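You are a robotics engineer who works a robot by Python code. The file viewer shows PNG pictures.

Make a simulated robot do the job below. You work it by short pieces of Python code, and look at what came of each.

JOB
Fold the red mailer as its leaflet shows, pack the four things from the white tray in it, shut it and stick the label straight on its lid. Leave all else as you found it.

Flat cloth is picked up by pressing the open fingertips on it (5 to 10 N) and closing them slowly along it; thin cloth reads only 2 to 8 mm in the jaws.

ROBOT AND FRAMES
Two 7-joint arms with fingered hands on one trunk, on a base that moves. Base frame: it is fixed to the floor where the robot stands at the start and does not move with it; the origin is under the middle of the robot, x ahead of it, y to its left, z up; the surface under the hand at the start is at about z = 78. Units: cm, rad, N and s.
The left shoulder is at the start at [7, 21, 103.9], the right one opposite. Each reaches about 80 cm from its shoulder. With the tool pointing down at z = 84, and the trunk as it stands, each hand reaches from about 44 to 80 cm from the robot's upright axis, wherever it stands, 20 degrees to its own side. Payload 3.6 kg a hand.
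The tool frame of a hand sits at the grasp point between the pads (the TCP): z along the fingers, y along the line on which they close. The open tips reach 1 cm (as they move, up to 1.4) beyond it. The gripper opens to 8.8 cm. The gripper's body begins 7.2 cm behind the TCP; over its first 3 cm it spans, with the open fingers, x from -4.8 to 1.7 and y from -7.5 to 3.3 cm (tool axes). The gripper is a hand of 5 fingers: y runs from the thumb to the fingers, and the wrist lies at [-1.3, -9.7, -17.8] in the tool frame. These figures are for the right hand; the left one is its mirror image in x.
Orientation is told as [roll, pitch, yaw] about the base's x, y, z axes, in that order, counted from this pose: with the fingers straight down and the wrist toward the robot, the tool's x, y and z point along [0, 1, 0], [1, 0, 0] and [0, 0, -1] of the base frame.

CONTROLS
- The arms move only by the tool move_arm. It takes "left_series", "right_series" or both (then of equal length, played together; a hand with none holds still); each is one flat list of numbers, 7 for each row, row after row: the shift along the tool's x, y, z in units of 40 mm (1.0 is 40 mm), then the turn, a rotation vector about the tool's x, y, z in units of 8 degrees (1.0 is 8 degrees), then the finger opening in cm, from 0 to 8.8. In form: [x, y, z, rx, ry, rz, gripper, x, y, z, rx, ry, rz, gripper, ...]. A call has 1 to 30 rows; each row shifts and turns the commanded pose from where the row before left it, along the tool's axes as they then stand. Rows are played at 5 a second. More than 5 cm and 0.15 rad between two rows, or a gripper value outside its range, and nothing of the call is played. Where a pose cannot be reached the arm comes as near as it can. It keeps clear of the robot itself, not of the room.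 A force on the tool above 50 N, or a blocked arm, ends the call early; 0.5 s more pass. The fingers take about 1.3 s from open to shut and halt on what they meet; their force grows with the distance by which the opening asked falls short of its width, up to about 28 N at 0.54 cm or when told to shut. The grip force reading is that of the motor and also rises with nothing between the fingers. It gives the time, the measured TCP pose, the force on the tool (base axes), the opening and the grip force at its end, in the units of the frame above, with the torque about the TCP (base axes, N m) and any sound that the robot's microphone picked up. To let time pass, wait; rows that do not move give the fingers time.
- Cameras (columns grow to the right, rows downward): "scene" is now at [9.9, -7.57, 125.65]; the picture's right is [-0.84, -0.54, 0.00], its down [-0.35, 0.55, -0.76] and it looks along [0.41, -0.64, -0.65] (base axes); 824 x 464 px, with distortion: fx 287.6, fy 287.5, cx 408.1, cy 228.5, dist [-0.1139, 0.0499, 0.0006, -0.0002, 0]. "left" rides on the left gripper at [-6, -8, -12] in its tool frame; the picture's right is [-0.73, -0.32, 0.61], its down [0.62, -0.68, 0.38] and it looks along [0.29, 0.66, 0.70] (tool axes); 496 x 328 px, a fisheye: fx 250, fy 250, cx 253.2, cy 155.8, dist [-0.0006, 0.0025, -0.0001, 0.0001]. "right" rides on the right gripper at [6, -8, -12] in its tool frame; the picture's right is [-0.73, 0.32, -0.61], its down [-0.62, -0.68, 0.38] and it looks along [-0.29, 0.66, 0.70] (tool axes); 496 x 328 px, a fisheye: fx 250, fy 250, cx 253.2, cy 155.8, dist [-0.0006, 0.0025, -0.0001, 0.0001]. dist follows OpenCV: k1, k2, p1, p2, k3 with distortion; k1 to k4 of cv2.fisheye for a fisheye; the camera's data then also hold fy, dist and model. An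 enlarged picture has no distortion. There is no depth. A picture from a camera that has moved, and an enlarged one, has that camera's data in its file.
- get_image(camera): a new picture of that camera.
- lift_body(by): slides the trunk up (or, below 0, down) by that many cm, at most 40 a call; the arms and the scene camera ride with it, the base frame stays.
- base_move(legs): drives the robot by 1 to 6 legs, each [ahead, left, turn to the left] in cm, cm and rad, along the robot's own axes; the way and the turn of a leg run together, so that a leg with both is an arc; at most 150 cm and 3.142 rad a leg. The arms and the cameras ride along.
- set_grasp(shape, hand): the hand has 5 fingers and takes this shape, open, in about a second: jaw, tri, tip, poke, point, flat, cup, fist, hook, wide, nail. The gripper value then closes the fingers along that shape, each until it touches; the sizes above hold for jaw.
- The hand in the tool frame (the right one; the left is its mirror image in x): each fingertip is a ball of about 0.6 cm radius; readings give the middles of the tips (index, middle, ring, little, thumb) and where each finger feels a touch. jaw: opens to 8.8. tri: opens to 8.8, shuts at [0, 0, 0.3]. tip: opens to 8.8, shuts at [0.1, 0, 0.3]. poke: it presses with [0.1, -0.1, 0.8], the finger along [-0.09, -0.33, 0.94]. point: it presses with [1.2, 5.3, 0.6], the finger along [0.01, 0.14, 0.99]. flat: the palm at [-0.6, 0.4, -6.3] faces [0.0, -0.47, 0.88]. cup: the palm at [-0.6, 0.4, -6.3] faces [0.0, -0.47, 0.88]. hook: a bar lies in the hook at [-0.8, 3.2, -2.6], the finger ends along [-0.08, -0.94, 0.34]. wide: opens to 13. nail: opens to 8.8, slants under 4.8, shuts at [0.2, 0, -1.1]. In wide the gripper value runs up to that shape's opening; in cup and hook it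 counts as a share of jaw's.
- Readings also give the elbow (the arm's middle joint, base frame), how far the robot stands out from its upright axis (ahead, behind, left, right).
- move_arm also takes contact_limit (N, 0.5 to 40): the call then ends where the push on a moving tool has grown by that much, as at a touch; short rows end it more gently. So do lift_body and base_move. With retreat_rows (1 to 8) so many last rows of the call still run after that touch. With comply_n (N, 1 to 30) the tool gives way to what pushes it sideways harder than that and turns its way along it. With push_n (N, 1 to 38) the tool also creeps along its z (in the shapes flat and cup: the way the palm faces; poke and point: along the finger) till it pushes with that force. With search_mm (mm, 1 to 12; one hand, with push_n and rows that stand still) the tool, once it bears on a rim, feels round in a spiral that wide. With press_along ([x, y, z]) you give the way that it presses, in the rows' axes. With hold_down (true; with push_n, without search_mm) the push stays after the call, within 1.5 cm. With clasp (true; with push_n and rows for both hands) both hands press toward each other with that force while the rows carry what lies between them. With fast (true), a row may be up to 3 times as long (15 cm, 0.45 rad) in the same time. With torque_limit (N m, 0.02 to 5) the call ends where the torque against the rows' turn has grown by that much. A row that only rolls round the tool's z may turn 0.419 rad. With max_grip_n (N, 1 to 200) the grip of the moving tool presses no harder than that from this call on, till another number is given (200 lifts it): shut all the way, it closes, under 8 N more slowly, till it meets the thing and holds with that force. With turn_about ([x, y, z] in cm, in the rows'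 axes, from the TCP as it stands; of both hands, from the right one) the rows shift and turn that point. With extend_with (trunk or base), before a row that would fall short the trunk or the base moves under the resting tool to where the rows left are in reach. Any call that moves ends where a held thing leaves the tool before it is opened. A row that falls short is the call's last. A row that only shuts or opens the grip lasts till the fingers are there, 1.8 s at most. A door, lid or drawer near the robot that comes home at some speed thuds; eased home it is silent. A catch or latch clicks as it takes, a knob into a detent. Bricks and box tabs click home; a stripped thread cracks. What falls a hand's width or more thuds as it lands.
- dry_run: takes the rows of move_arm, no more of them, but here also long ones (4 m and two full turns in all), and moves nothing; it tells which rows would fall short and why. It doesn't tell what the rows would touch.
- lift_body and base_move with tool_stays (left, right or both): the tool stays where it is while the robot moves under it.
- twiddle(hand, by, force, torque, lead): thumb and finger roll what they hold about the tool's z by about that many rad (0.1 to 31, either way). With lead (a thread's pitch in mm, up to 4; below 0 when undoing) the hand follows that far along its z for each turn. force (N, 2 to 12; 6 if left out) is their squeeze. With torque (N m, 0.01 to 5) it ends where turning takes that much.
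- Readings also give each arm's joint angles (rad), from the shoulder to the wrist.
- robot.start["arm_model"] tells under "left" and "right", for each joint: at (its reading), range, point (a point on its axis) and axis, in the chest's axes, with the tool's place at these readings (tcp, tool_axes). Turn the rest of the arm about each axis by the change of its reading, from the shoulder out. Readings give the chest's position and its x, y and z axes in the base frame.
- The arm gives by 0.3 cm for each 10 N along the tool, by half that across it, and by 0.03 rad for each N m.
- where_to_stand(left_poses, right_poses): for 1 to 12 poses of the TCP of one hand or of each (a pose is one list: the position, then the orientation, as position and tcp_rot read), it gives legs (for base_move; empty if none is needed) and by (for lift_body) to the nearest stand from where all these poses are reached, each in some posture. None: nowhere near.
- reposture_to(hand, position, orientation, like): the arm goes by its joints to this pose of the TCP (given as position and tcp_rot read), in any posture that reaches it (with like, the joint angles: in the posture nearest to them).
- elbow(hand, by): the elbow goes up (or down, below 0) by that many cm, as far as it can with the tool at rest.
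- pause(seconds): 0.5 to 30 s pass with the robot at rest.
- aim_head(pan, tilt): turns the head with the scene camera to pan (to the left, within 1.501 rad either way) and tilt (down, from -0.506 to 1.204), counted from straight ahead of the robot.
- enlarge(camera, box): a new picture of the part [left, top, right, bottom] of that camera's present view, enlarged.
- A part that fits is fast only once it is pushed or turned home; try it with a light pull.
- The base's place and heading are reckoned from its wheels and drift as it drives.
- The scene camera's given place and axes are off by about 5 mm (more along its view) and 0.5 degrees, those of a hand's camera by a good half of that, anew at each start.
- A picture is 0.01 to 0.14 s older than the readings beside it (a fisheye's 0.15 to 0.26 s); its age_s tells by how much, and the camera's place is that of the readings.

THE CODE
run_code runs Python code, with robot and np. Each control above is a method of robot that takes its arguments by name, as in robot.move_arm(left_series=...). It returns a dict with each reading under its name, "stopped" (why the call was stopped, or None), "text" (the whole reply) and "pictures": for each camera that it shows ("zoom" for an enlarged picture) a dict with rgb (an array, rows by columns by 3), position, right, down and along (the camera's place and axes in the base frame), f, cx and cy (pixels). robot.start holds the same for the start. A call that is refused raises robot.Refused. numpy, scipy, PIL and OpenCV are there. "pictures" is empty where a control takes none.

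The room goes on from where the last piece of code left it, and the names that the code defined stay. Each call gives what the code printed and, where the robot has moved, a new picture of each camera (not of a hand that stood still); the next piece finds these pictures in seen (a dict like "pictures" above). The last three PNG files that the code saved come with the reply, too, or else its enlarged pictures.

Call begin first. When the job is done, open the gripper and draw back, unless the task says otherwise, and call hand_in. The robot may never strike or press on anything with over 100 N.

Request:
begin()

```text
The code runs in /workdir/runs/start0.
clock: 0.0
left_position: [55.24, -4.31, 113.39]
left_tcp_rot: [0.001, 0.002, 0.001]
left_ft_force: [0.2, -0.2, 0.2]
left_ft_torque: [-0.01, -0.04, 0.05]
left_width: 8.76
left_finger_force: 0.1
left_shape: jaw
left_fingertips: [[-0.54, 4.92, 0.2], [0.9, 4.93, 0.31], [2.35, 5.01, -0.03], [3.61, 4.82, -1.64], [0.05, -4.99, 0.1]]
left_joint angles: [2.332, 0.091, -1.803, 1.192, -1.381, 1.41, -2.068]
left_elbow: [29.79, 20.85, 124.45]
right_position: [31.91, -45.11, 91.55]
right_tcp_rot: [0.004, 0.0, 0.001]
right_ft_force: [0.0, -0.1, 0.1]
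right_ft_torque: [-0.01, 0.02, 0.01]
right_width: 8.76
right_finger_force: 0.1
right_shape: jaw
right_fingertips: [[0.52, 4.87, 0.24], [-0.95, 5.07, 0.34], [-2.3, 4.93, 0.02], [-3.6, 4.79, -1.54], [0.06, -4.99, 0.11]]
right_joint angles: [-0.977, 1.025, 1.428, 2.297, 1.466, -1.412, 0.187]
right_elbow: [-4.18, -48.89, 96.42]
trunk travel left (down, up): [-57.5, 36.5]
robot x, y, heading: [0.28, -0.13, -0.003]
stands out: [61.6, 26.7, 27.9, 55.0]
chest position: [0.02, -0.18, 103.88]
chest axes: [[1.0, 0.0, -0.0017], [0.0, 1.0, 0.0017], [0.0017, -0.0017, 1.0]]
head pan, tilt: [-1.004, 0.71]
at 0 s; pictures: scene, right, left
```

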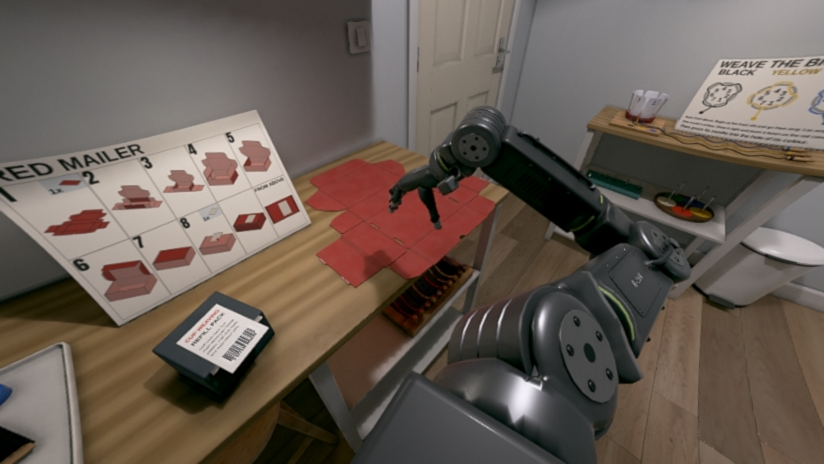

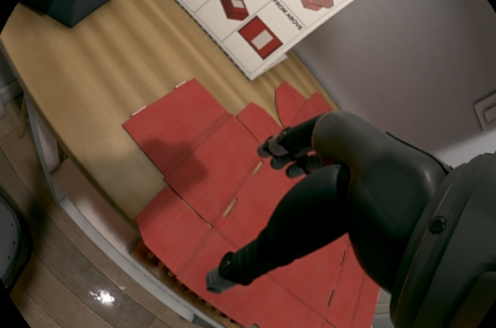

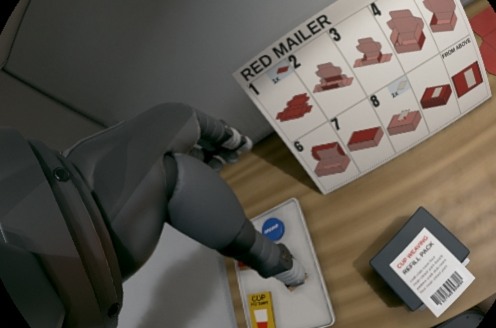

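```python
print(robot.start.keys())
print(robot.start['arm_model'])
for k,v in robot.start['pictures'].items():
    print(k,{a:b for a,b in v.items() if a!='rgb'})
r=robot.enlarge(camera='scene',box=[0,100,320,330])
r=robot.enlarge(camera='left',box=[230,0,496,200])
```

```text
dict_keys(['stopped', 'text', 'clock', 'left_position', 'left_tcp_rot', 'left_ft_force', 'left_ft_torque', 'left_width', 'left_finger_force', 'left_shape', 'left_fingertips', 'left_joint angles', 'left_elbow', 'right_position', 'right_tcp_rot', 'right_ft_force', 'right_ft_torque', 'right_width', 'right_finger_force', 'right_shape', 'right_fingertips', 'right_joint angles', 'right_elbow', 'trunk travel left (down, up)', 'robot x, y, heading', 'stands out', 'chest position', 'chest axes', 'head pan, tilt', 'pictures', 'arm_model'])
{'left': {'at': [2.33211, 0.09058, -1.80258, 1.19119, -1.38021, 1.40988, -2.06909], 'range': [[-1.15192, 2.96706], [-0.40143, 2.56563], [-2.56563, 2.56563], [0.03491, 2.51327], [-2.86234, 2.86234], [-1.41372, 1.41372], [-3.00197, 3.00197]], 'point': [[6.82, 14.42, 0.0], [6.82, 21.21, -0.01], [13.45, 22.05, 6.32], [29.55, 21.2, 20.8], [35.67, 14.42, 24.25], [45.04, -2.74, 27.39], [48.36, -2.75, 23.01]], 'axis': [[0.0, -1.0, 0.0017], [-0.6911, 0.0013, 0.7228], [-0.7198, -0.0917, -0.6881], [0.6576, 0.2274, -0.7182], [-0.4732, 0.8665, -0.1588], [0.7002, 0.4794, 0.529], [-0.6035, 0.0016, 0.7974]], 'slides': [False, False, False, False, False, False, False], 'tcp': [54.77, -4.04, 9.63], 'tool_axes': [[-0.0004, 1.0, -0.0023], [1.0, 0.0004, 0.0021], [0.0021, -0.0023, -1.0]]}, 'right': {'at': [-0.97756, 1.02486, 1.42838, 2.2972, 1.46573, -1.41197, 0.18623], 'range': [[-1.15192, 2.96706], [-0.40143, 2.56563], [-2.56563, 2.56563], [0.03491, 2.51327], [-2.86234, 2.86234], [-1.41372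, 1.41372], [-3.00197, 3.00197]], 'point': [[6.82, -14.06, 0.05], [6.82, -20.85, 0.06], [2.87, -28.72, -2.6], [-4.1, -48.58, -7.78], [4.57, -49.71, -3.43], [21.78, -46.06, 5.67], [25.1, -46.07, 1.28]], 'axis': [[0.0, -1.0, 0.0017], [-0.5604, 0.0014, 0.8282], [-0.43, -0.8552, -0.2895], [-0.4543, -0.0721, 0.8879], [0.8688, 0.1842, 0.4595], [0.148, -0.9824, 0.1141], [0.6039, -0.0016, -0.7971]], 'slides': [False, False, False, False, False, False, False], 'tcp': [31.51, -44.84, -12.09], 'tool_axes': [[-0.0003, 1.0, -0.0023], [1.0, 0.0003, 0.0026], [0.0026, -0.0023, -1.0]]}}
scene {'position': array([  9.9 ,  -7.57, 125.65]), 'right': array([-8.430e-01, -5.379e-01,  5.000e-04]), 'down': array([-0.3521,  0.5511, -0.7565]), 'along': array([ 0.4066, -0.6379, -0.654 ]), 'f': 287.6, 'cx': 408.1, 'cy': 228.5, 'fy': 287.5, 'dist': array([-0.1139,  0.0499,  0.0006, -0.0002,  0.    ]), 'model': 'radial', 'age_s': 0.022}
right {'position': array([ 23.87, -39.2 , 103.62]), 'right': array([ 0.323 , -0.7266,  0.6065]), 'down': array([-0.6805, -0.6236, -0.3848]), 'along': array([ 0.6578, -0.2885, -0.6958]), 'f': 250.0, 'cx': 253.2, 'cy': 155.8, 'fy': 250.0, 'dist': array([-0.0006,  0.0025, -0.0001,  0.0001]), 'model': 'fisheye', 'age_s': 0.2}
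left {'position': array([ 47.2 , -10.46, 125.23]), 'right': array([-0.3243, -0.7252, -0.6075]), 'down': array([-0.6821,  0.6242, -0.381 ]), 'along': array([ 0.6554,  0.2908, -0.6971]), 'f': 250.0, 'cx': 253.2, 'cy': 155.8, 'fy': 250.0, 'dist': array([-0.0006,  0.0025, -0.0001,  0.0001]), 'model': 'fisheye', 'age_s': 0.235}
at 0 s; pictures: 002_zoom.png, 003_zoom.png
```

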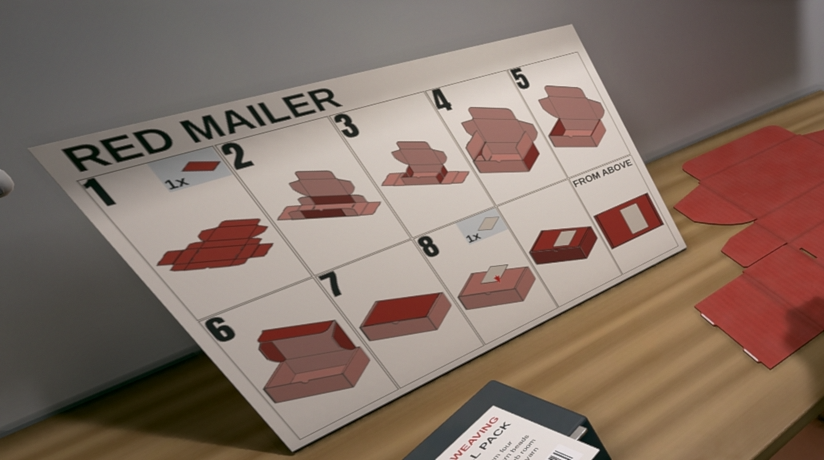

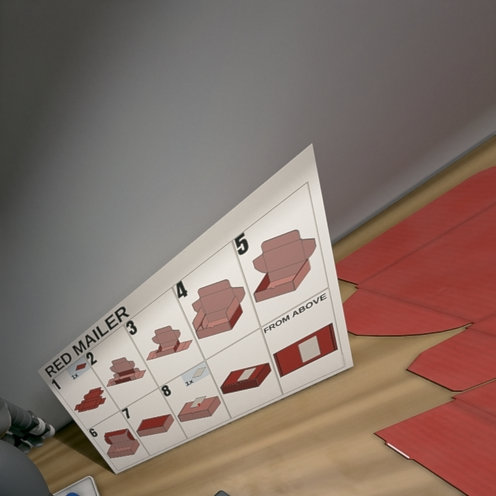

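```python
from PIL import Image
import cv2
def save(name,rgb): Image.fromarray(np.asarray(rgb).astype(np.uint8)).save(name)
ims=[]
boxes=[[30,190,130,246],[100,170,180,215],[145,160,225,205],[190,140,260,195],[225,135,285,180],[85,250,175,305],[140,232,210,277],[185,222,245,262]]
for b in boxes:
    r=robot.enlarge(camera='scene',box=b)
    ims.append(r['pictures']['zoom']['rgb'])
print([i.shape for i in ims])
save('a.png',np.vstack([np.hstack(ims[0:2]),np.hstack(ims[2:4])]))
save('b.png',np.vstack([np.hstack(ims[4:6]),np.hstack(ims[6:8])]))
```

```text
[(460, 824, 3), (460, 824, 3), (460, 824, 3), (460, 824, 3), (460, 824, 3), (460, 824, 3), (460, 824, 3), (460, 824, 3)]
at 0 s; pictures: a.png, b.png
```

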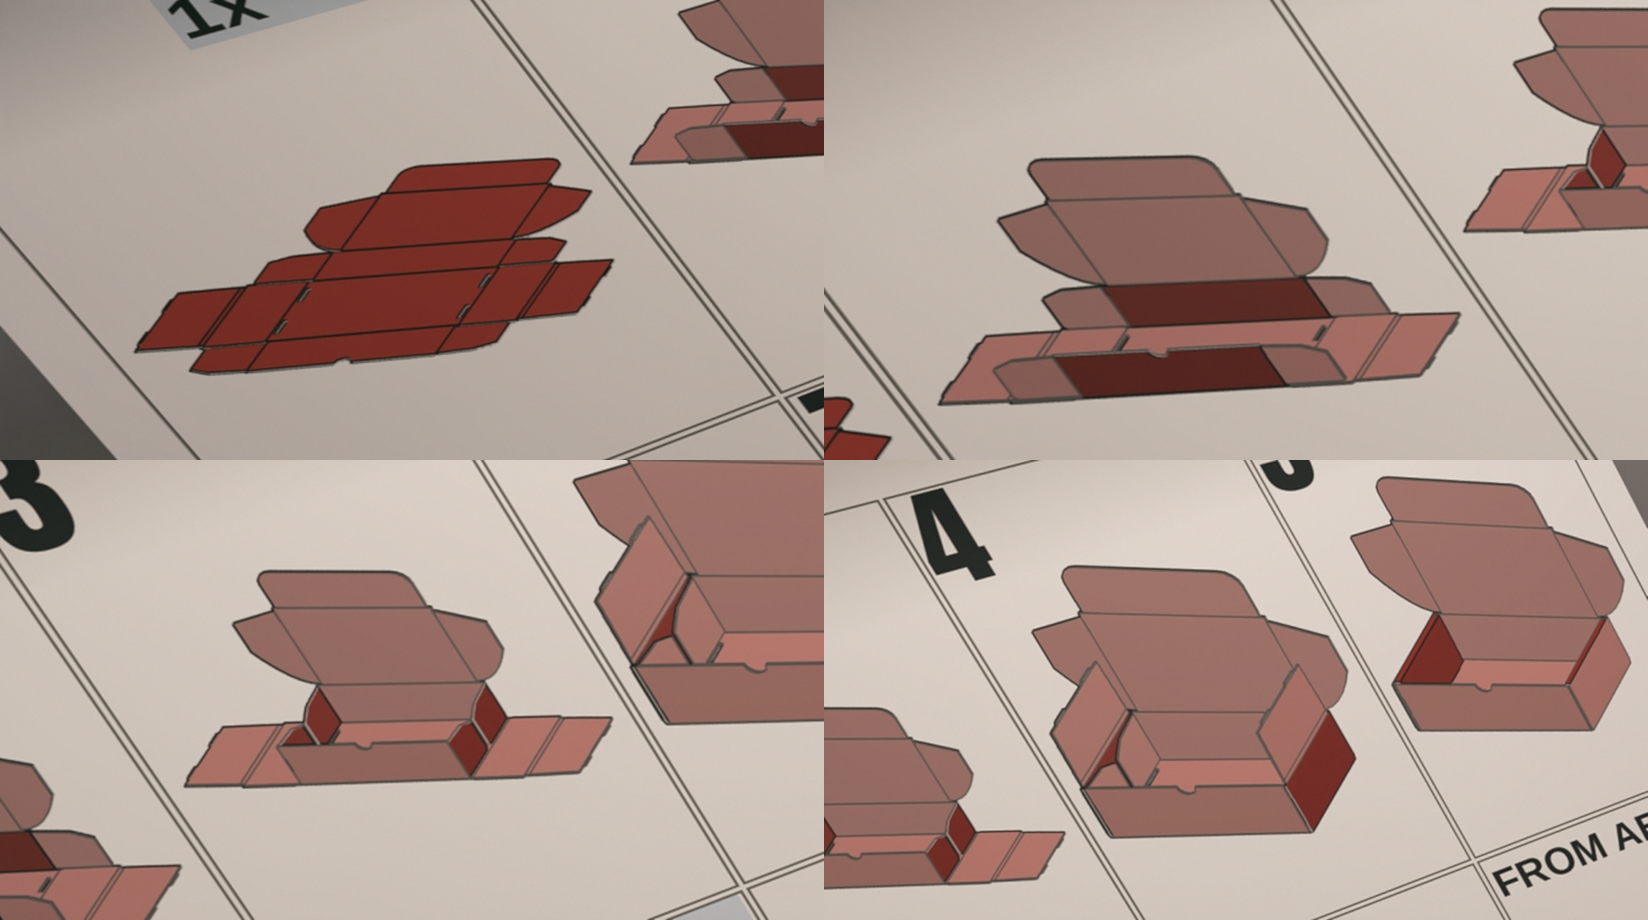

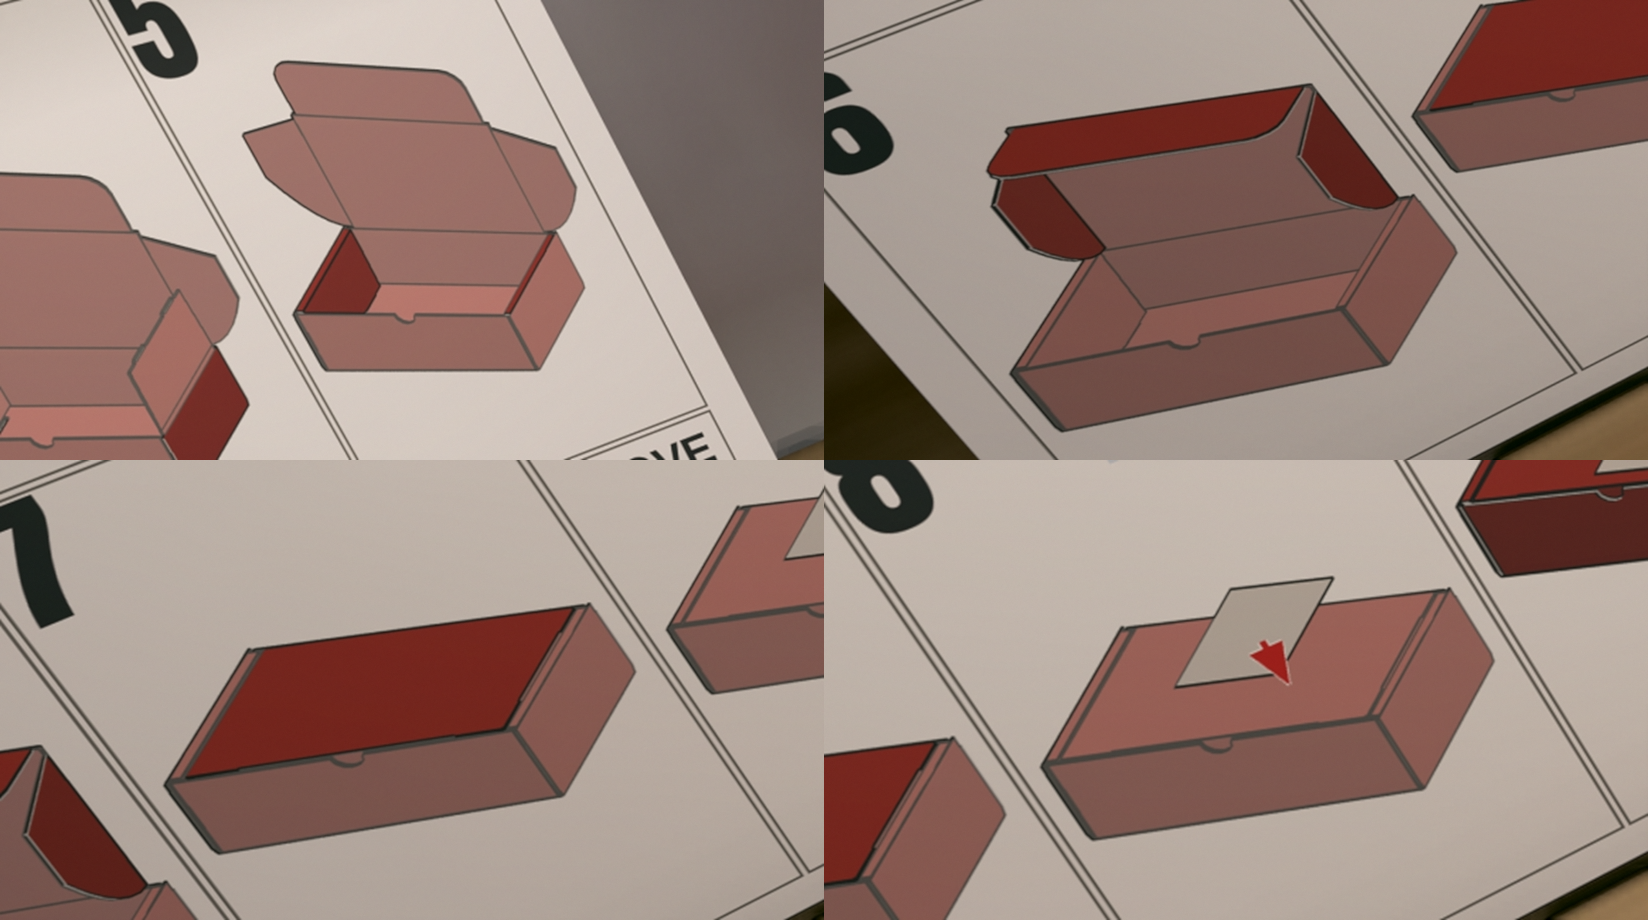

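```python
ims=[]
boxes=[[220,202,280,240],[250,175,310,230],[30,165,110,210],[185,195,235,230]]
for b in boxes:
    r=robot.enlarge(camera='scene',box=b)
    ims.append(r['pictures']['zoom']['rgb'])
save('a.png',np.vstack([np.hstack(ims[0:2]),np.hstack(ims[2:4])]))
ims=[]
for pan,tilt in [(-0.2,0.75),(0.5,0.6),(-1.45,0.6),(1.4,0.6)]:
    robot.aim_head(pan=pan,tilt=tilt)
    p=robot.get_image(camera='scene')['pictures']['scene']
    ims.append(p['rgb']); print({a:b for a,b in p.items() if a!='rgb'})
save('b.png',np.vstack([np.hstack(ims[0:2]),np.hstack(ims[2:4])]))
robot.aim_head(pan=-0.8,tilt=0.75)
```

```text
{'position': array([ 13.59,  -1.92, 125.32]), 'right': array([-0.2   , -0.9798, -0.0013]), 'down': array([-0.6683,  0.1374, -0.7311]), 'along': array([ 0.7165, -0.1453, -0.6823]), 'f': 287.6, 'cx': 408.1, 'cy': 228.5, 'fy': 287.5, 'dist': array([-0.1139,  0.0499,  0.0006, -0.0002,  0.    ]), 'model': 'radial', 'age_s': 0.021}
{'position': array([ 13.22,   4.17, 126.65]), 'right': array([ 0.4798, -0.8774, -0.0023]), 'down': array([-0.4974, -0.2699, -0.8245]), 'along': array([ 0.7227,  0.3968, -0.5659]), 'f': 287.6, 'cx': 408.1, 'cy': 228.5, 'fy': 287.5, 'dist': array([-0.1139,  0.0499,  0.0006, -0.0002,  0.    ]), 'model': 'radial', 'age_s': 0.027}
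{'position': array([  6.31,  -9.28, 126.64]), 'right': array([-0.9927, -0.1205,  0.0014]), 'down': array([-0.0695,  0.5626, -0.8238]), 'along': array([ 0.0985, -0.8179, -0.5669]), 'f': 287.6, 'cx': 408.1, 'cy': 228.5, 'fy': 287.5, 'dist': array([-0.1139,  0.0499,  0.0006, -0.0002,  0.    ]), 'model': 'radial', 'age_s': 0.03}
{'position': array([  6.77,   8.79, 126.67]), 'right': array([ 0.9853, -0.171 , -0.0019]), 'down': array([-0.098 , -0.5555, -0.8257]), 'along': array([ 0.1401,  0.8137, -0.5641]), 'f': 287.6, 'cx': 408.1, 'cy': 228.5, 'fy': 287.5, 'dist': array([-0.1139,  0.0499,  0.0006, -0.0002,  0.    ]), 'model': 'radial', 'age_s': 0.035}
at 11 s; pictures: scene, a.png, b.png
```

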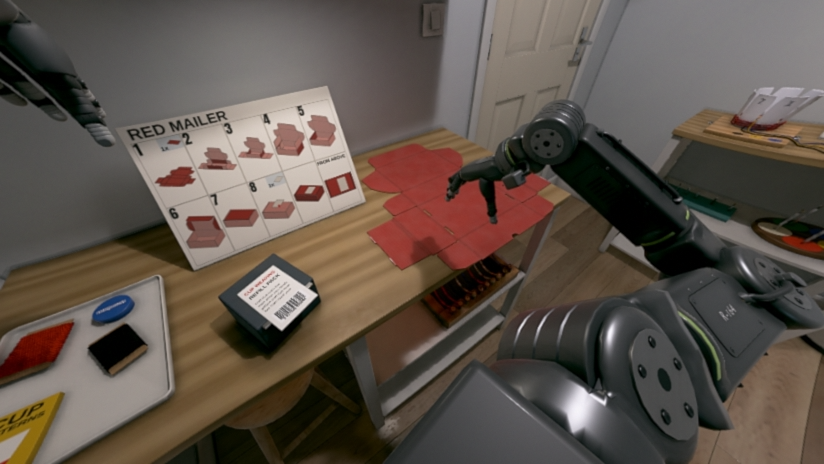

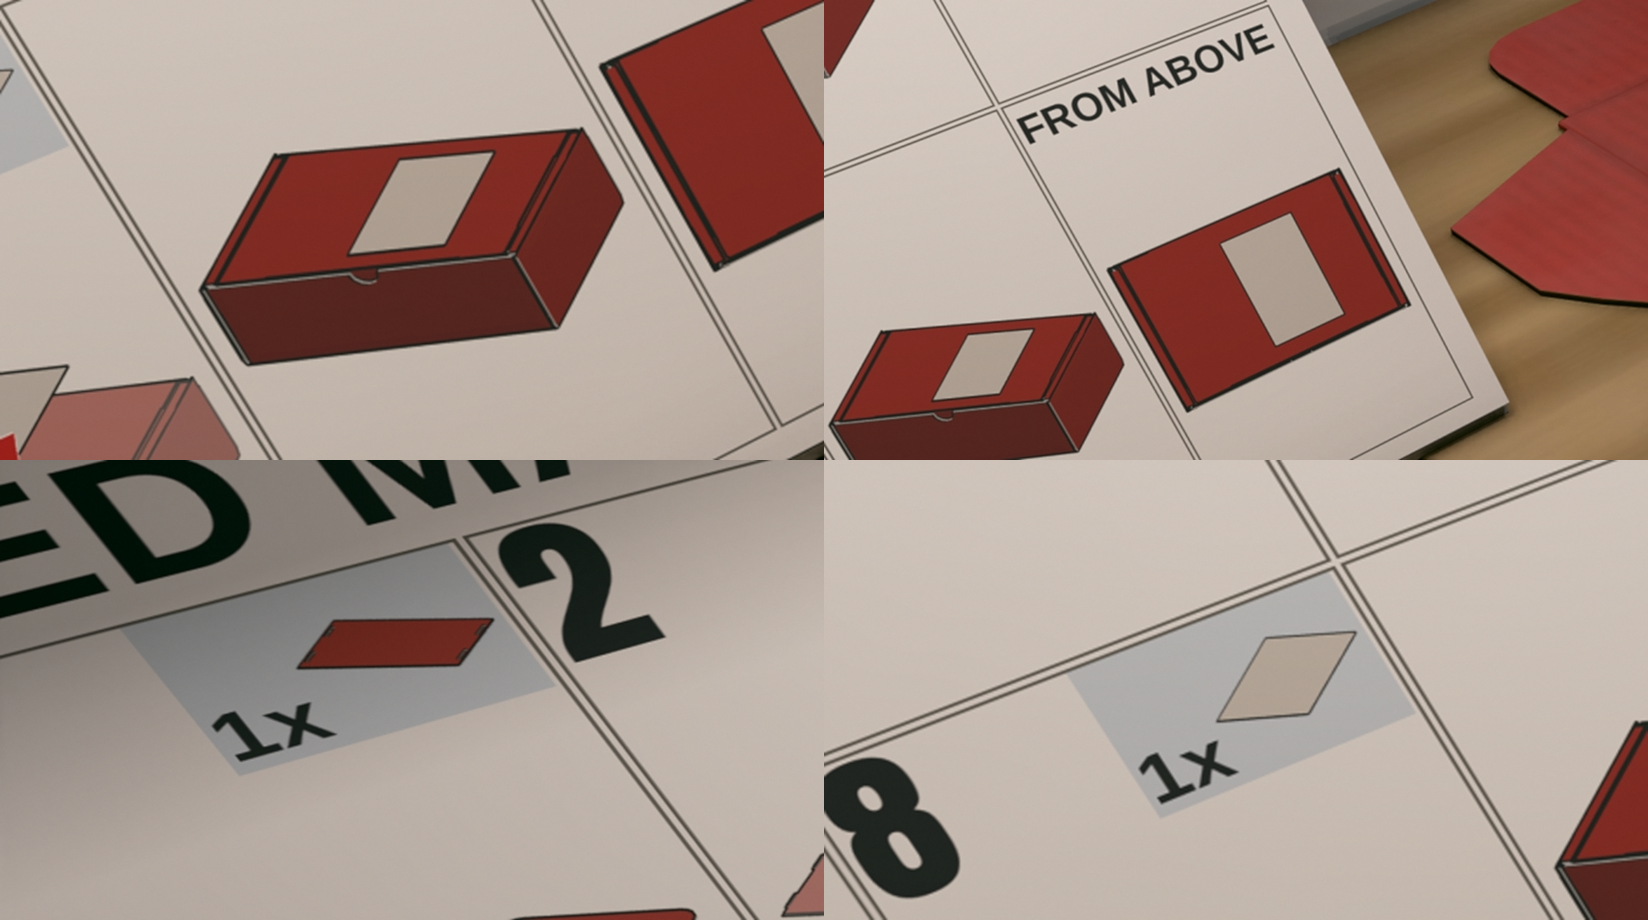

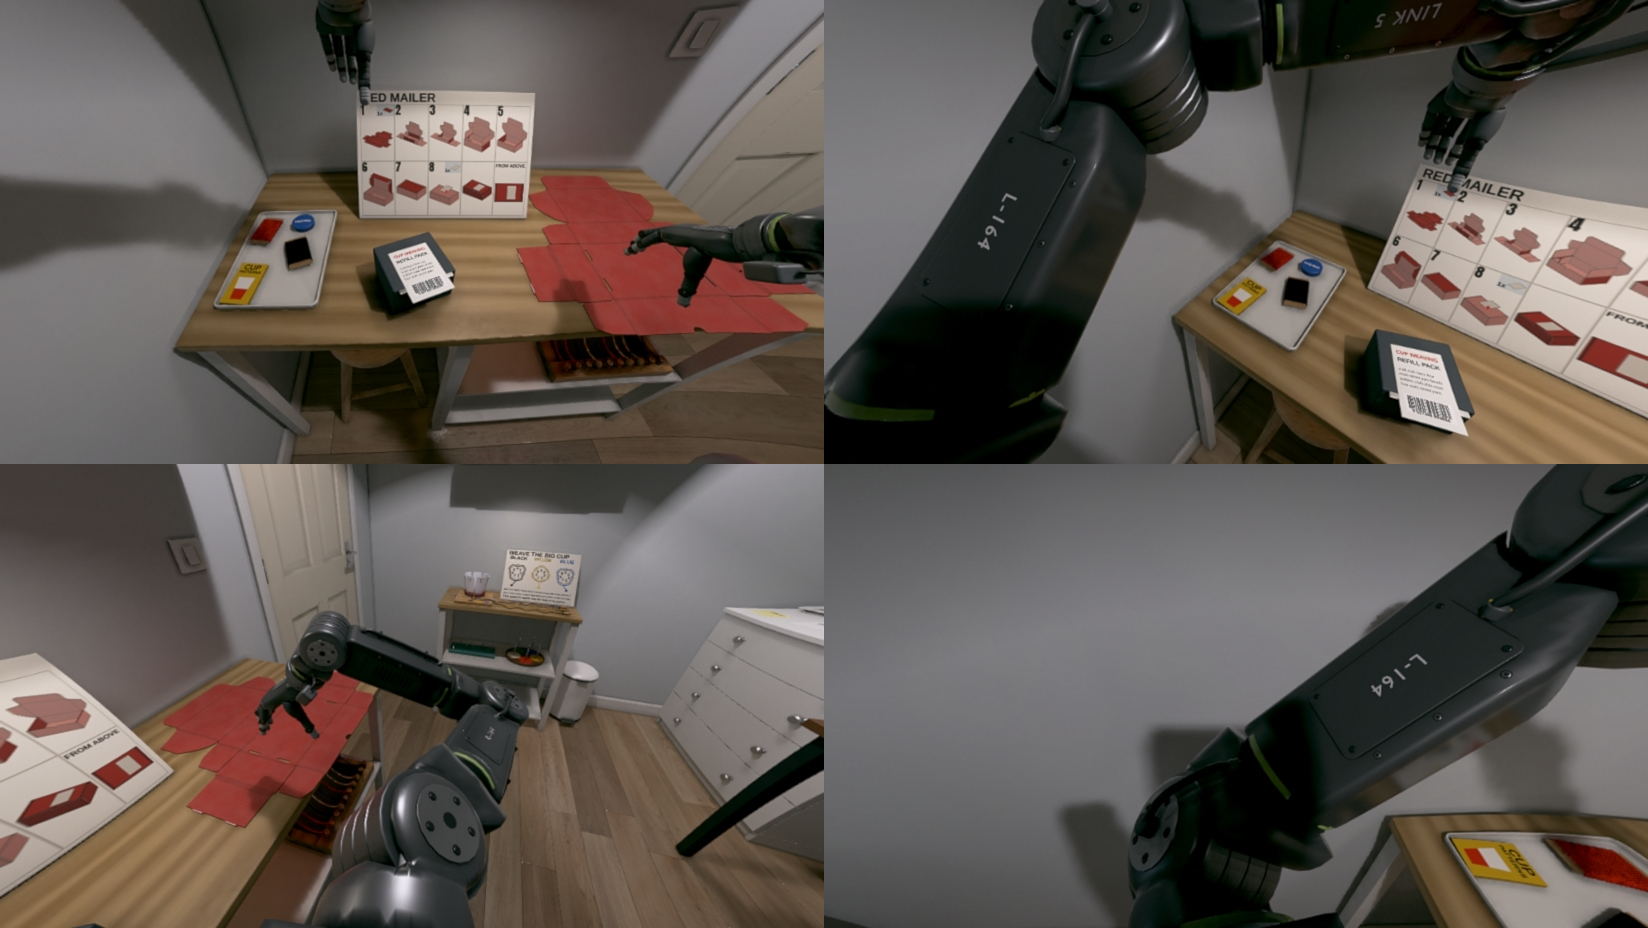

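```python
lib = r'''
import numpy as np, cv2, time
from PIL import Image, ImageDraw
from scipy.spatial.transform import Rotation as Rot
def save(name,rgb): Image.fromarray(np.asarray(rgb).astype(np.uint8)).save(name)
def camR(p): return np.array([p['right'],p['down'],p['along']],float)
def proj(p,X):
    X=np.asarray(X,float); sh=X.shape[:-1]; X=X.reshape(-1,3)
    c=(X-np.array(p['position']))@camR(p).T
    z=np.maximum(c[:,2],1e-3); x=c[:,0]/z; y=c[:,1]/z
    d=p.get('dist'); m=p.get('model'); fy=p.get('fy',p['f'])
    if d is not None and m=='fisheye':
        rr=np.hypot(c[:,0],c[:,1])+1e-9; th=np.arctan2(rr,c[:,2])
        td=th*(1+d[0]*th**2+d[1]*th**4+d[2]*th**6+d[3]*th**8)
        x=c[:,0]/rr*td; y=c[:,1]/rr*td
    elif d is not None and m=='radial':
        r2=x*x+y*y; k=1+d[0]*r2+d[1]*r2*r2+d[4]*r2**3
        x,y=x*k+2*d[2]*x*y+d[3]*(r2+2*x*x), y*k+d[2]*(r2+2*y*y)+2*d[3]*x*y
    uv=np.stack([p['f']*x+p['cx'],fy*y+p['cy']],-1)
    if m!='fisheye': uv[c[:,2]<=0]=-1e4
    return uv.reshape(sh+(2,))
def ray(p,uv):
    uv=np.asarray(uv,float).reshape(-1,1,2); fy=p.get('fy',p['f'])
    K=np.array([[p['f'],0,p['cx']],[0,fy,p['cy']],[0,0,1.]]); d=p.get('dist'); m=p.get('model')
    if d is not None and m=='fisheye': n=cv2.fisheye.undistortPoints(uv,K,np.array(d,float))
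    elif d is not None and m=='radial': n=cv2.undistortPointsIter(uv,K,np.array(d,float),None,None,(cv2.TERM_CRITERIA_COUNT|cv2.TERM_CRITERIA_EPS,100,1e-9))
    else: n=cv2.undistortPoints(uv,K,None)
    n=n.reshape(-1,2); v=np.c_[n,np.ones(len(n))]@camR(p)
    return v/np.linalg.norm(v,axis=1,keepdims=True)
def hit(p,uv,z):
    v=ray(p,uv); o=np.array(p['position']); t=(z-o[2])/v[:,2]
    return o+v*t[:,None]
def tri(obs):
    A=np.zeros((3,3)); b=np.zeros(3); L=[]
    for p,uv in obs:
        v=ray(p,uv)[0]; o=np.array(p['position']); M=np.eye(3)-np.outer(v,v); A+=M; b+=M@o; L.append((M,o))
    X=np.linalg.solve(A,b)
    return X,[float(np.linalg.norm(M@(X-o))) for M,o in L]
def ortho(p,xr,yr,z,s=10,grid=5,T=None):
    # top view: up = +x, left = +y ; T maps local->base
    xs=np.arange(xr[1],xr[0],-1/s); ys=np.arange(yr[1],yr[0],-1/s)
    Y,X=np.meshgrid(ys,xs); P=np.stack([X,Y,np.full_like(X,z)],-1)
    if T is not None: P=T(P)
    uv=proj(p,P).astype(np.float32)
    im=cv2.remap(np.ascontiguousarray(p['rgb']),uv[...,0],uv[...,1],cv2.INTER_CUBIC)
    if grid:
        ov=im.copy()
        for x in np.arange(np.ceil(xr[0]/grid)*grid,xr[1],grid):
            r=int(round((xr[1]-x)*s)); cv2.line(ov,(0,r),(im.shape[1],r),(0,255,255),1)
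        for y in np.arange(np.ceil(yr[0]/grid)*grid,yr[1],grid):
            c=int(round((yr[1]-y)*s)); cv2.line(ov,(c,0),(c,im.shape[0]),(0,255,255),1)
        im=cv2.addWeighted(im,.75,ov,.25,0)
        for x in np.arange(np.ceil(xr[0]/grid)*grid,xr[1],grid):
            r=int(round((xr[1]-x)*s)); cv2.putText(im,'%g'%x,(0,r-2),0,.4,(255,255,0),1)
        for y in np.arange(np.ceil(yr[0]/grid)*grid,yr[1],grid):
            c=int(round((yr[1]-y)*s)); cv2.putText(im,'%g'%y,(c+1,10),0,.4,(255,255,0),1)
    return im
R0=np.array([[0,1,0],[1,0,0],[0,0,-1.]]).T
def rpy2R(r): return Rot.from_euler('xyz',r).as_matrix()@R0
def R2rpy(R): return Rot.from_matrix(R@R0.T).as_euler('xyz')
'''
open('lib.py','w').write(lib); exec(lib)
robot.aim_head(pan=-0.45,tilt=0.8)
p=robot.get_image(camera='scene')['pictures']['scene']
save('a.png',ortho(p,(0,110),(-100,45),78,s=8,grid=10))
```

```text
at 12 s; pictures: scene, a.png
```

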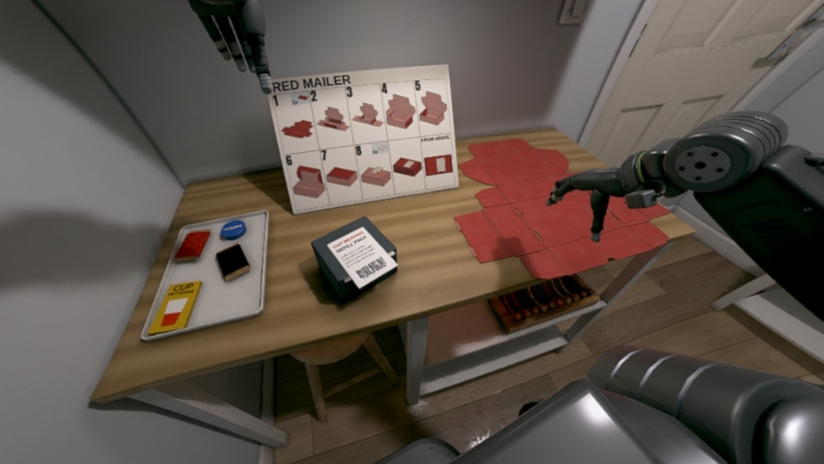

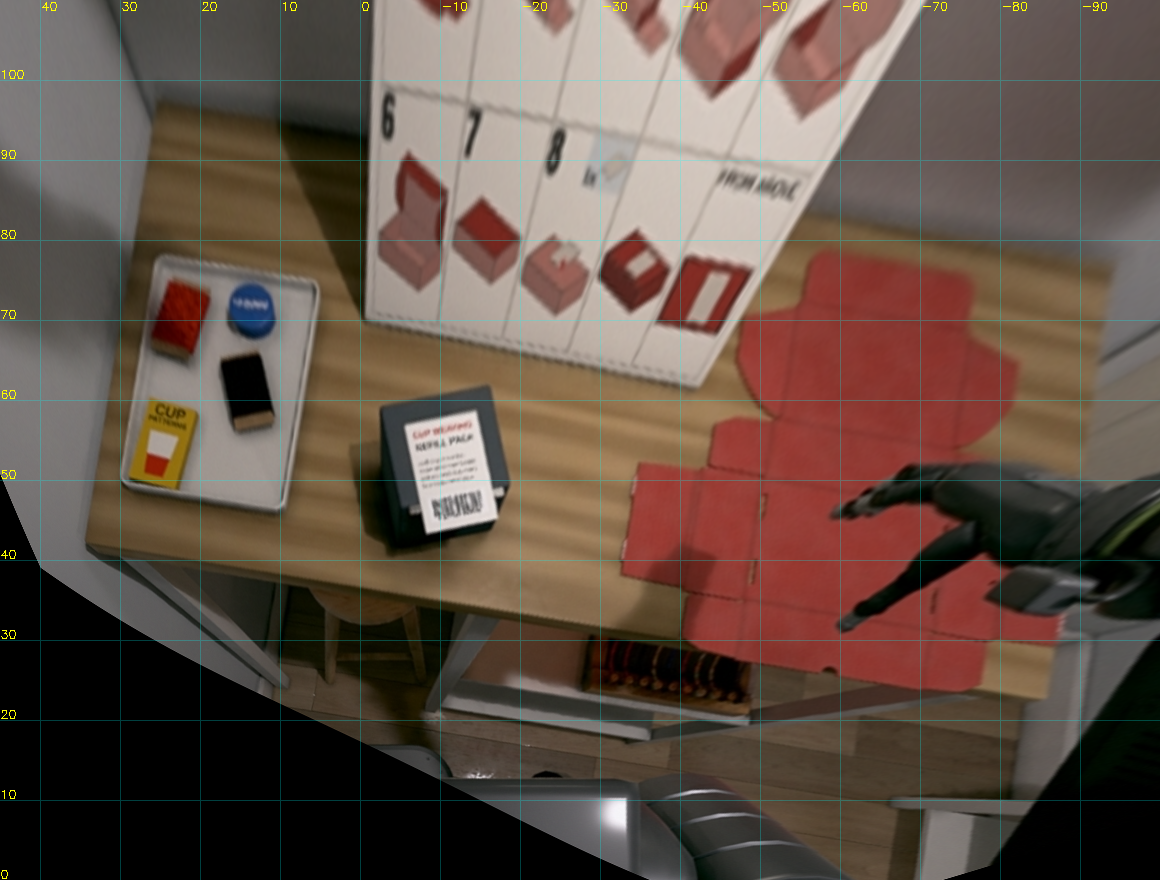

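```python
lib2 = r'''
from scipy.spatial.transform import Slerp
from scipy.optimize import least_squares
ST={}
def upd(r):
    for k,v in r.items():
        if k not in('pictures','text'): ST[k]=v
    ST['text']=r.get('text'); return r
def pos(h): return np.array(ST[h+'_position'],float)
def ori(h): return rpy2R(ST[h+'_tcp_rot'])
AM=robot.start['arm_model']
def fk(h,q,full=False):
    m=AM[h]; R=np.eye(3); t=np.zeros(3); pts=[]
    for i in range(7):
        a=np.array(m['axis'][i]); a=a/np.linalg.norm(a); p=np.array(m['point'][i])
        pts.append(R@p+t)
        Ri=Rot.from_rotvec(a*(q[i]-m['at'][i])).as_matrix()
        t=t+R@(p-Ri@p); R=R@Ri
    P=R@np.array(m['tcp'])+t; Rt=R@np.array(m['tool_axes']).T
    return (P,Rt,np.array(pts)) if full else (P,Rt)
def chest(): return np.array(ST['chest position'],float),np.array(ST['chest axes'],float).T
def ik(h,P,R,q0=None,ch=None,w0=0.02):
    c,C=ch if ch is not None else chest()
    Pc=C.T@(np.asarray(P)-c); Rc=C.T@R
    rg=np.array(AM[h]['range']); lo=rg[:,0]+.02; hi=rg[:,1]-.02
    q0=np.clip(np.array(ST[h+'_joint angles'] if q0 is None else q0,float),lo+1e-4,hi-1e-4)
    def f(q):
        p,r=fk(h,q); return np.r_[p-Pc,20*Rot.from_matrix(r@Rc.T).as_rotvec(),w0*(q-q0)]
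    s=least_squares(f,q0,bounds=(lo,hi),max_nfev=60)
    return s.x,float(np.linalg.norm(s.fun[:6]))
def pic(c): return robot.get_image(camera=c)['pictures'][c]
def zoom(c,box): return robot.enlarge(camera=c,box=[int(b) for b in box])['pictures']['zoom']
'''
open('lib2.py','w').write(lib2); exec(lib2)
upd(robot.start)
r=upd(robot.lift_body(by=20)); print(r['text'])
robot.aim_head(pan=-1.5,tilt=0.8)
p=pic('scene')
save('a.png',ortho(p,(-130,80),(-200,0),0,s=4,grid=20))
```

```text
clock: 15.0
left_position: [55.23, -4.44, 133.19]
left_tcp_rot: [0.001, 0.002, 0.001]
left_ft_force: [0.2, 0.2, -0.5]
left_ft_torque: [-0.01, 0.0, 0.0]
left_width: 8.76
left_finger_force: 0.0
left_shape: jaw
left_fingertips: [[-0.54, 4.92, 0.2], [0.9, 4.93, 0.31], [2.35, 5.01, -0.03], [3.61, 4.82, -1.64], [0.05, -4.99, 0.1]]
left_joint angles: [2.334, 0.091, -1.806, 1.194, -1.377, 1.407, -2.068]
left_elbow: [29.45, 21.15, 144.61]
right_position: [31.83, -45.14, 111.62]
right_tcp_rot: [0.006, 0.002, 0.001]
right_ft_force: [0.2, -0.1, 0.7]
right_ft_torque: [0.0, 0.0, -0.01]
right_width: 8.76
right_finger_force: 0.0
right_shape: jaw
right_fingertips: [[0.52, 4.87, 0.24], [-0.95, 5.07, 0.34], [-2.3, 4.93, 0.02], [-3.6, 4.79, -1.54], [0.06, -4.99, 0.11]]
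right_joint angles: [-0.979, 1.023, 1.428, 2.299, 1.466, -1.41, 0.187]
right_elbow: [-3.65, -48.86, 116.22]
trunk travel left (down, up): [-77.5, 16.5]
robot x, y, heading: [0.28, -0.13, -0.003]
stands out: [61.6, 26.7, 27.8, 55.0]
chest position: [0.22, -0.24, 123.81]
chest axes: [[1.0, 0.0, -0.0018], [0.0, 1.0, 0.0018], [0.0018, -0.0018, 1.0]]
head pan, tilt: [-0.45, 0.801]
at 17 s; pictures: scene, right, left, a.png
```

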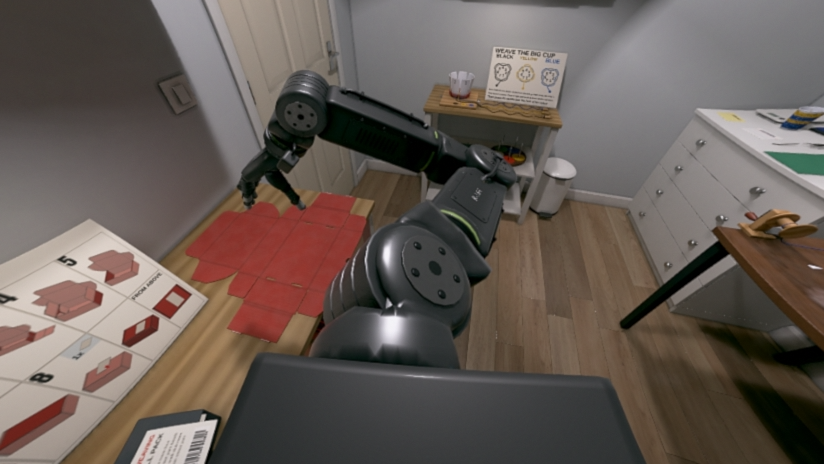

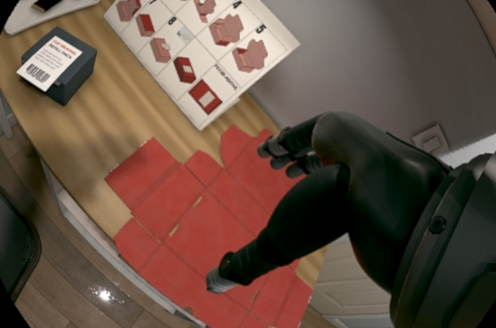

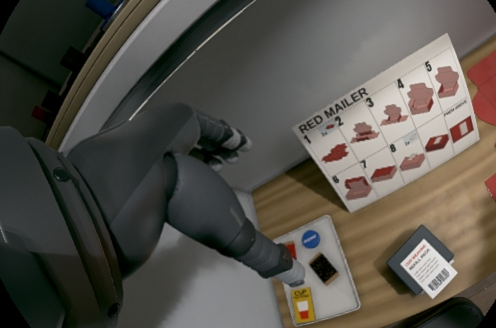

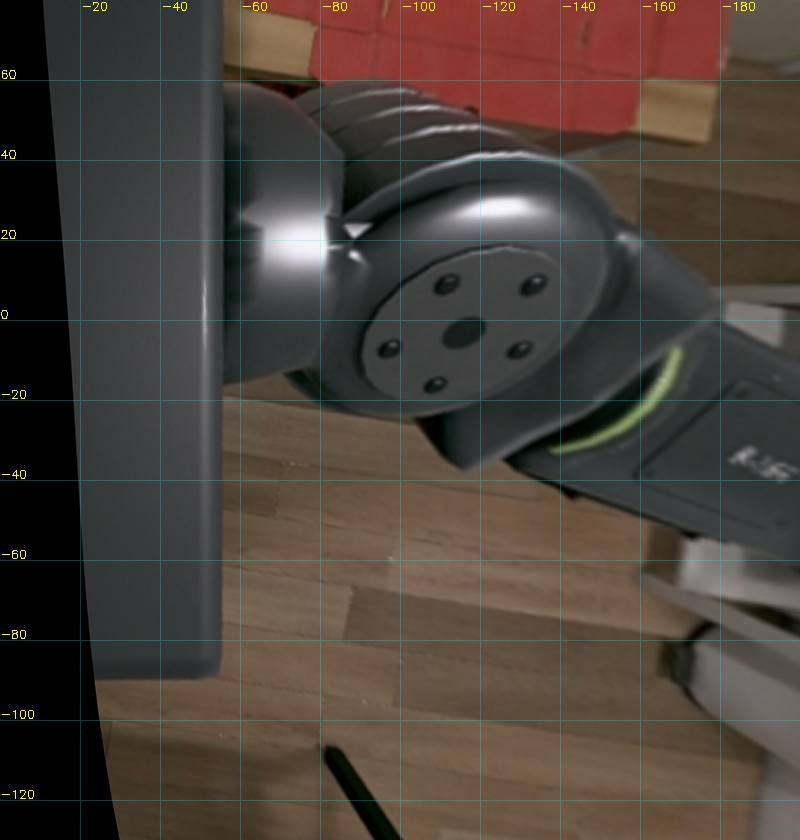

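```python
r=upd(robot.base_move(legs=[[-6,0,0],[0,0,-0.155],[2,-53,0]])); print(r['stopped'],ST['robot x, y, heading'],ST['stands out'])
upd(robot.aim_head(pan=0,tilt=0.9))
p=pic('scene')
save('a.png',ortho(p,(15,90),(-100,-20),78.2,s=12,grid=5))
```

```text
None [-12.31, -52.48, -0.157] [61.6, 26.7, 27.7, 55.1]
at 24 s; pictures: scene, right, left, a.png
```

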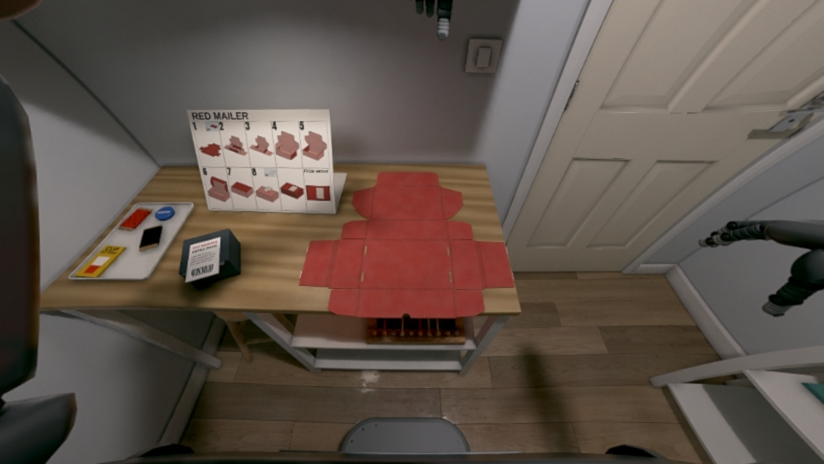

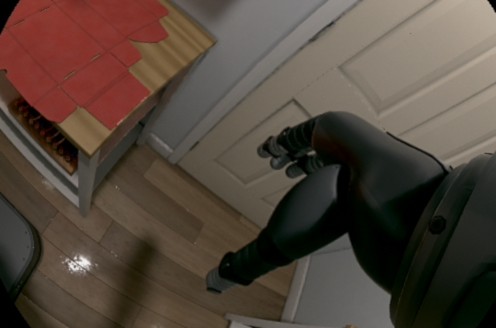

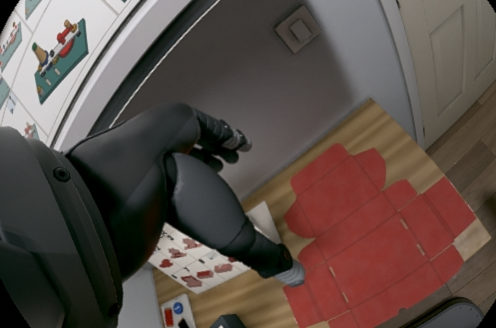

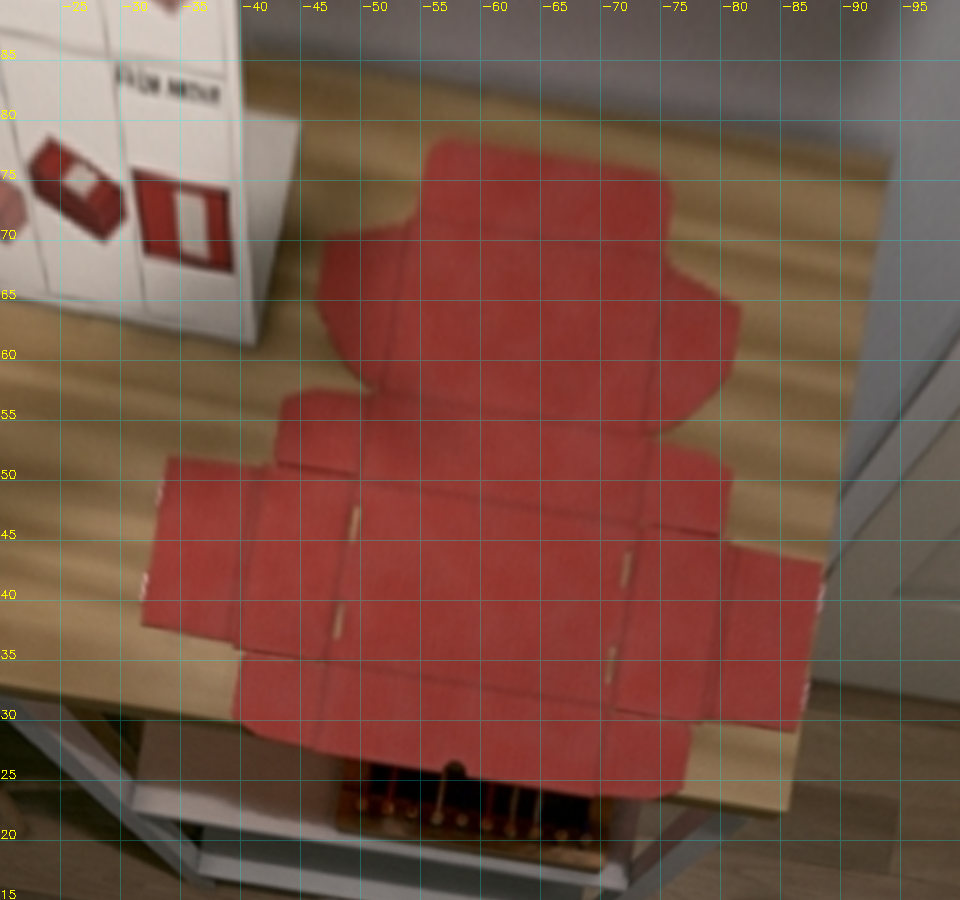

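```python
lib3=r'''
class Frame:
    def __init__(s,x,y,a):
        s.o=np.array([x,y,0.]); s.a=a; s.R=Rot.from_euler('z',a).as_matrix()
    def __call__(s,P): return np.asarray(P,float)@s.R.T+s.o
    def inv(s,P): return (np.asarray(P,float)-s.o)@s.R
def zoomat(c,Pts,m=10,p=None):
    p=p or pic(c); uv=proj(p,Pts); a=uv.min(0)-m; b=uv.max(0)+m
    H,Wd=p['rgb'].shape[:2]
    return zoom(c,[max(a[0],0),max(a[1],0),min(b[0],Wd),min(b[1],H)])
'''
open('lib3.py','w').write(lib3); exec(lib3)
W=Frame(40.4,-60.0,-0.157)
z=zoomat('scene',W([[-17,-30,78],[-17,30,78],[12,30,78],[12,-30,78]]),m=3)
print({a:b for a,b in z.items() if a!='rgb'})
save('a.png',ortho(z,(-18,16),(-31,31),78.2,s=24,grid=5,T=W))
z2=zoomat('scene',W([[10,-22,78],[10,22,78],[40,22,78],[40,-22,78]]),m=3)
save('b.png',ortho(z2,(5,44),(-31,31),78.2,s=24,grid=5,T=W))
```

```text
{'position': array([  0.39, -54.63, 144.11]), 'right': array([-0.152 , -0.9884, -0.0017]), 'down': array([-0.7748,  0.1202, -0.6206]), 'along': array([ 0.6136, -0.093 , -0.7841]), 'f': 888.6, 'cx': 422.0, 'cy': 78.1, 'age_s': 0.025}
at 24 s; pictures: a.png, b.png
```

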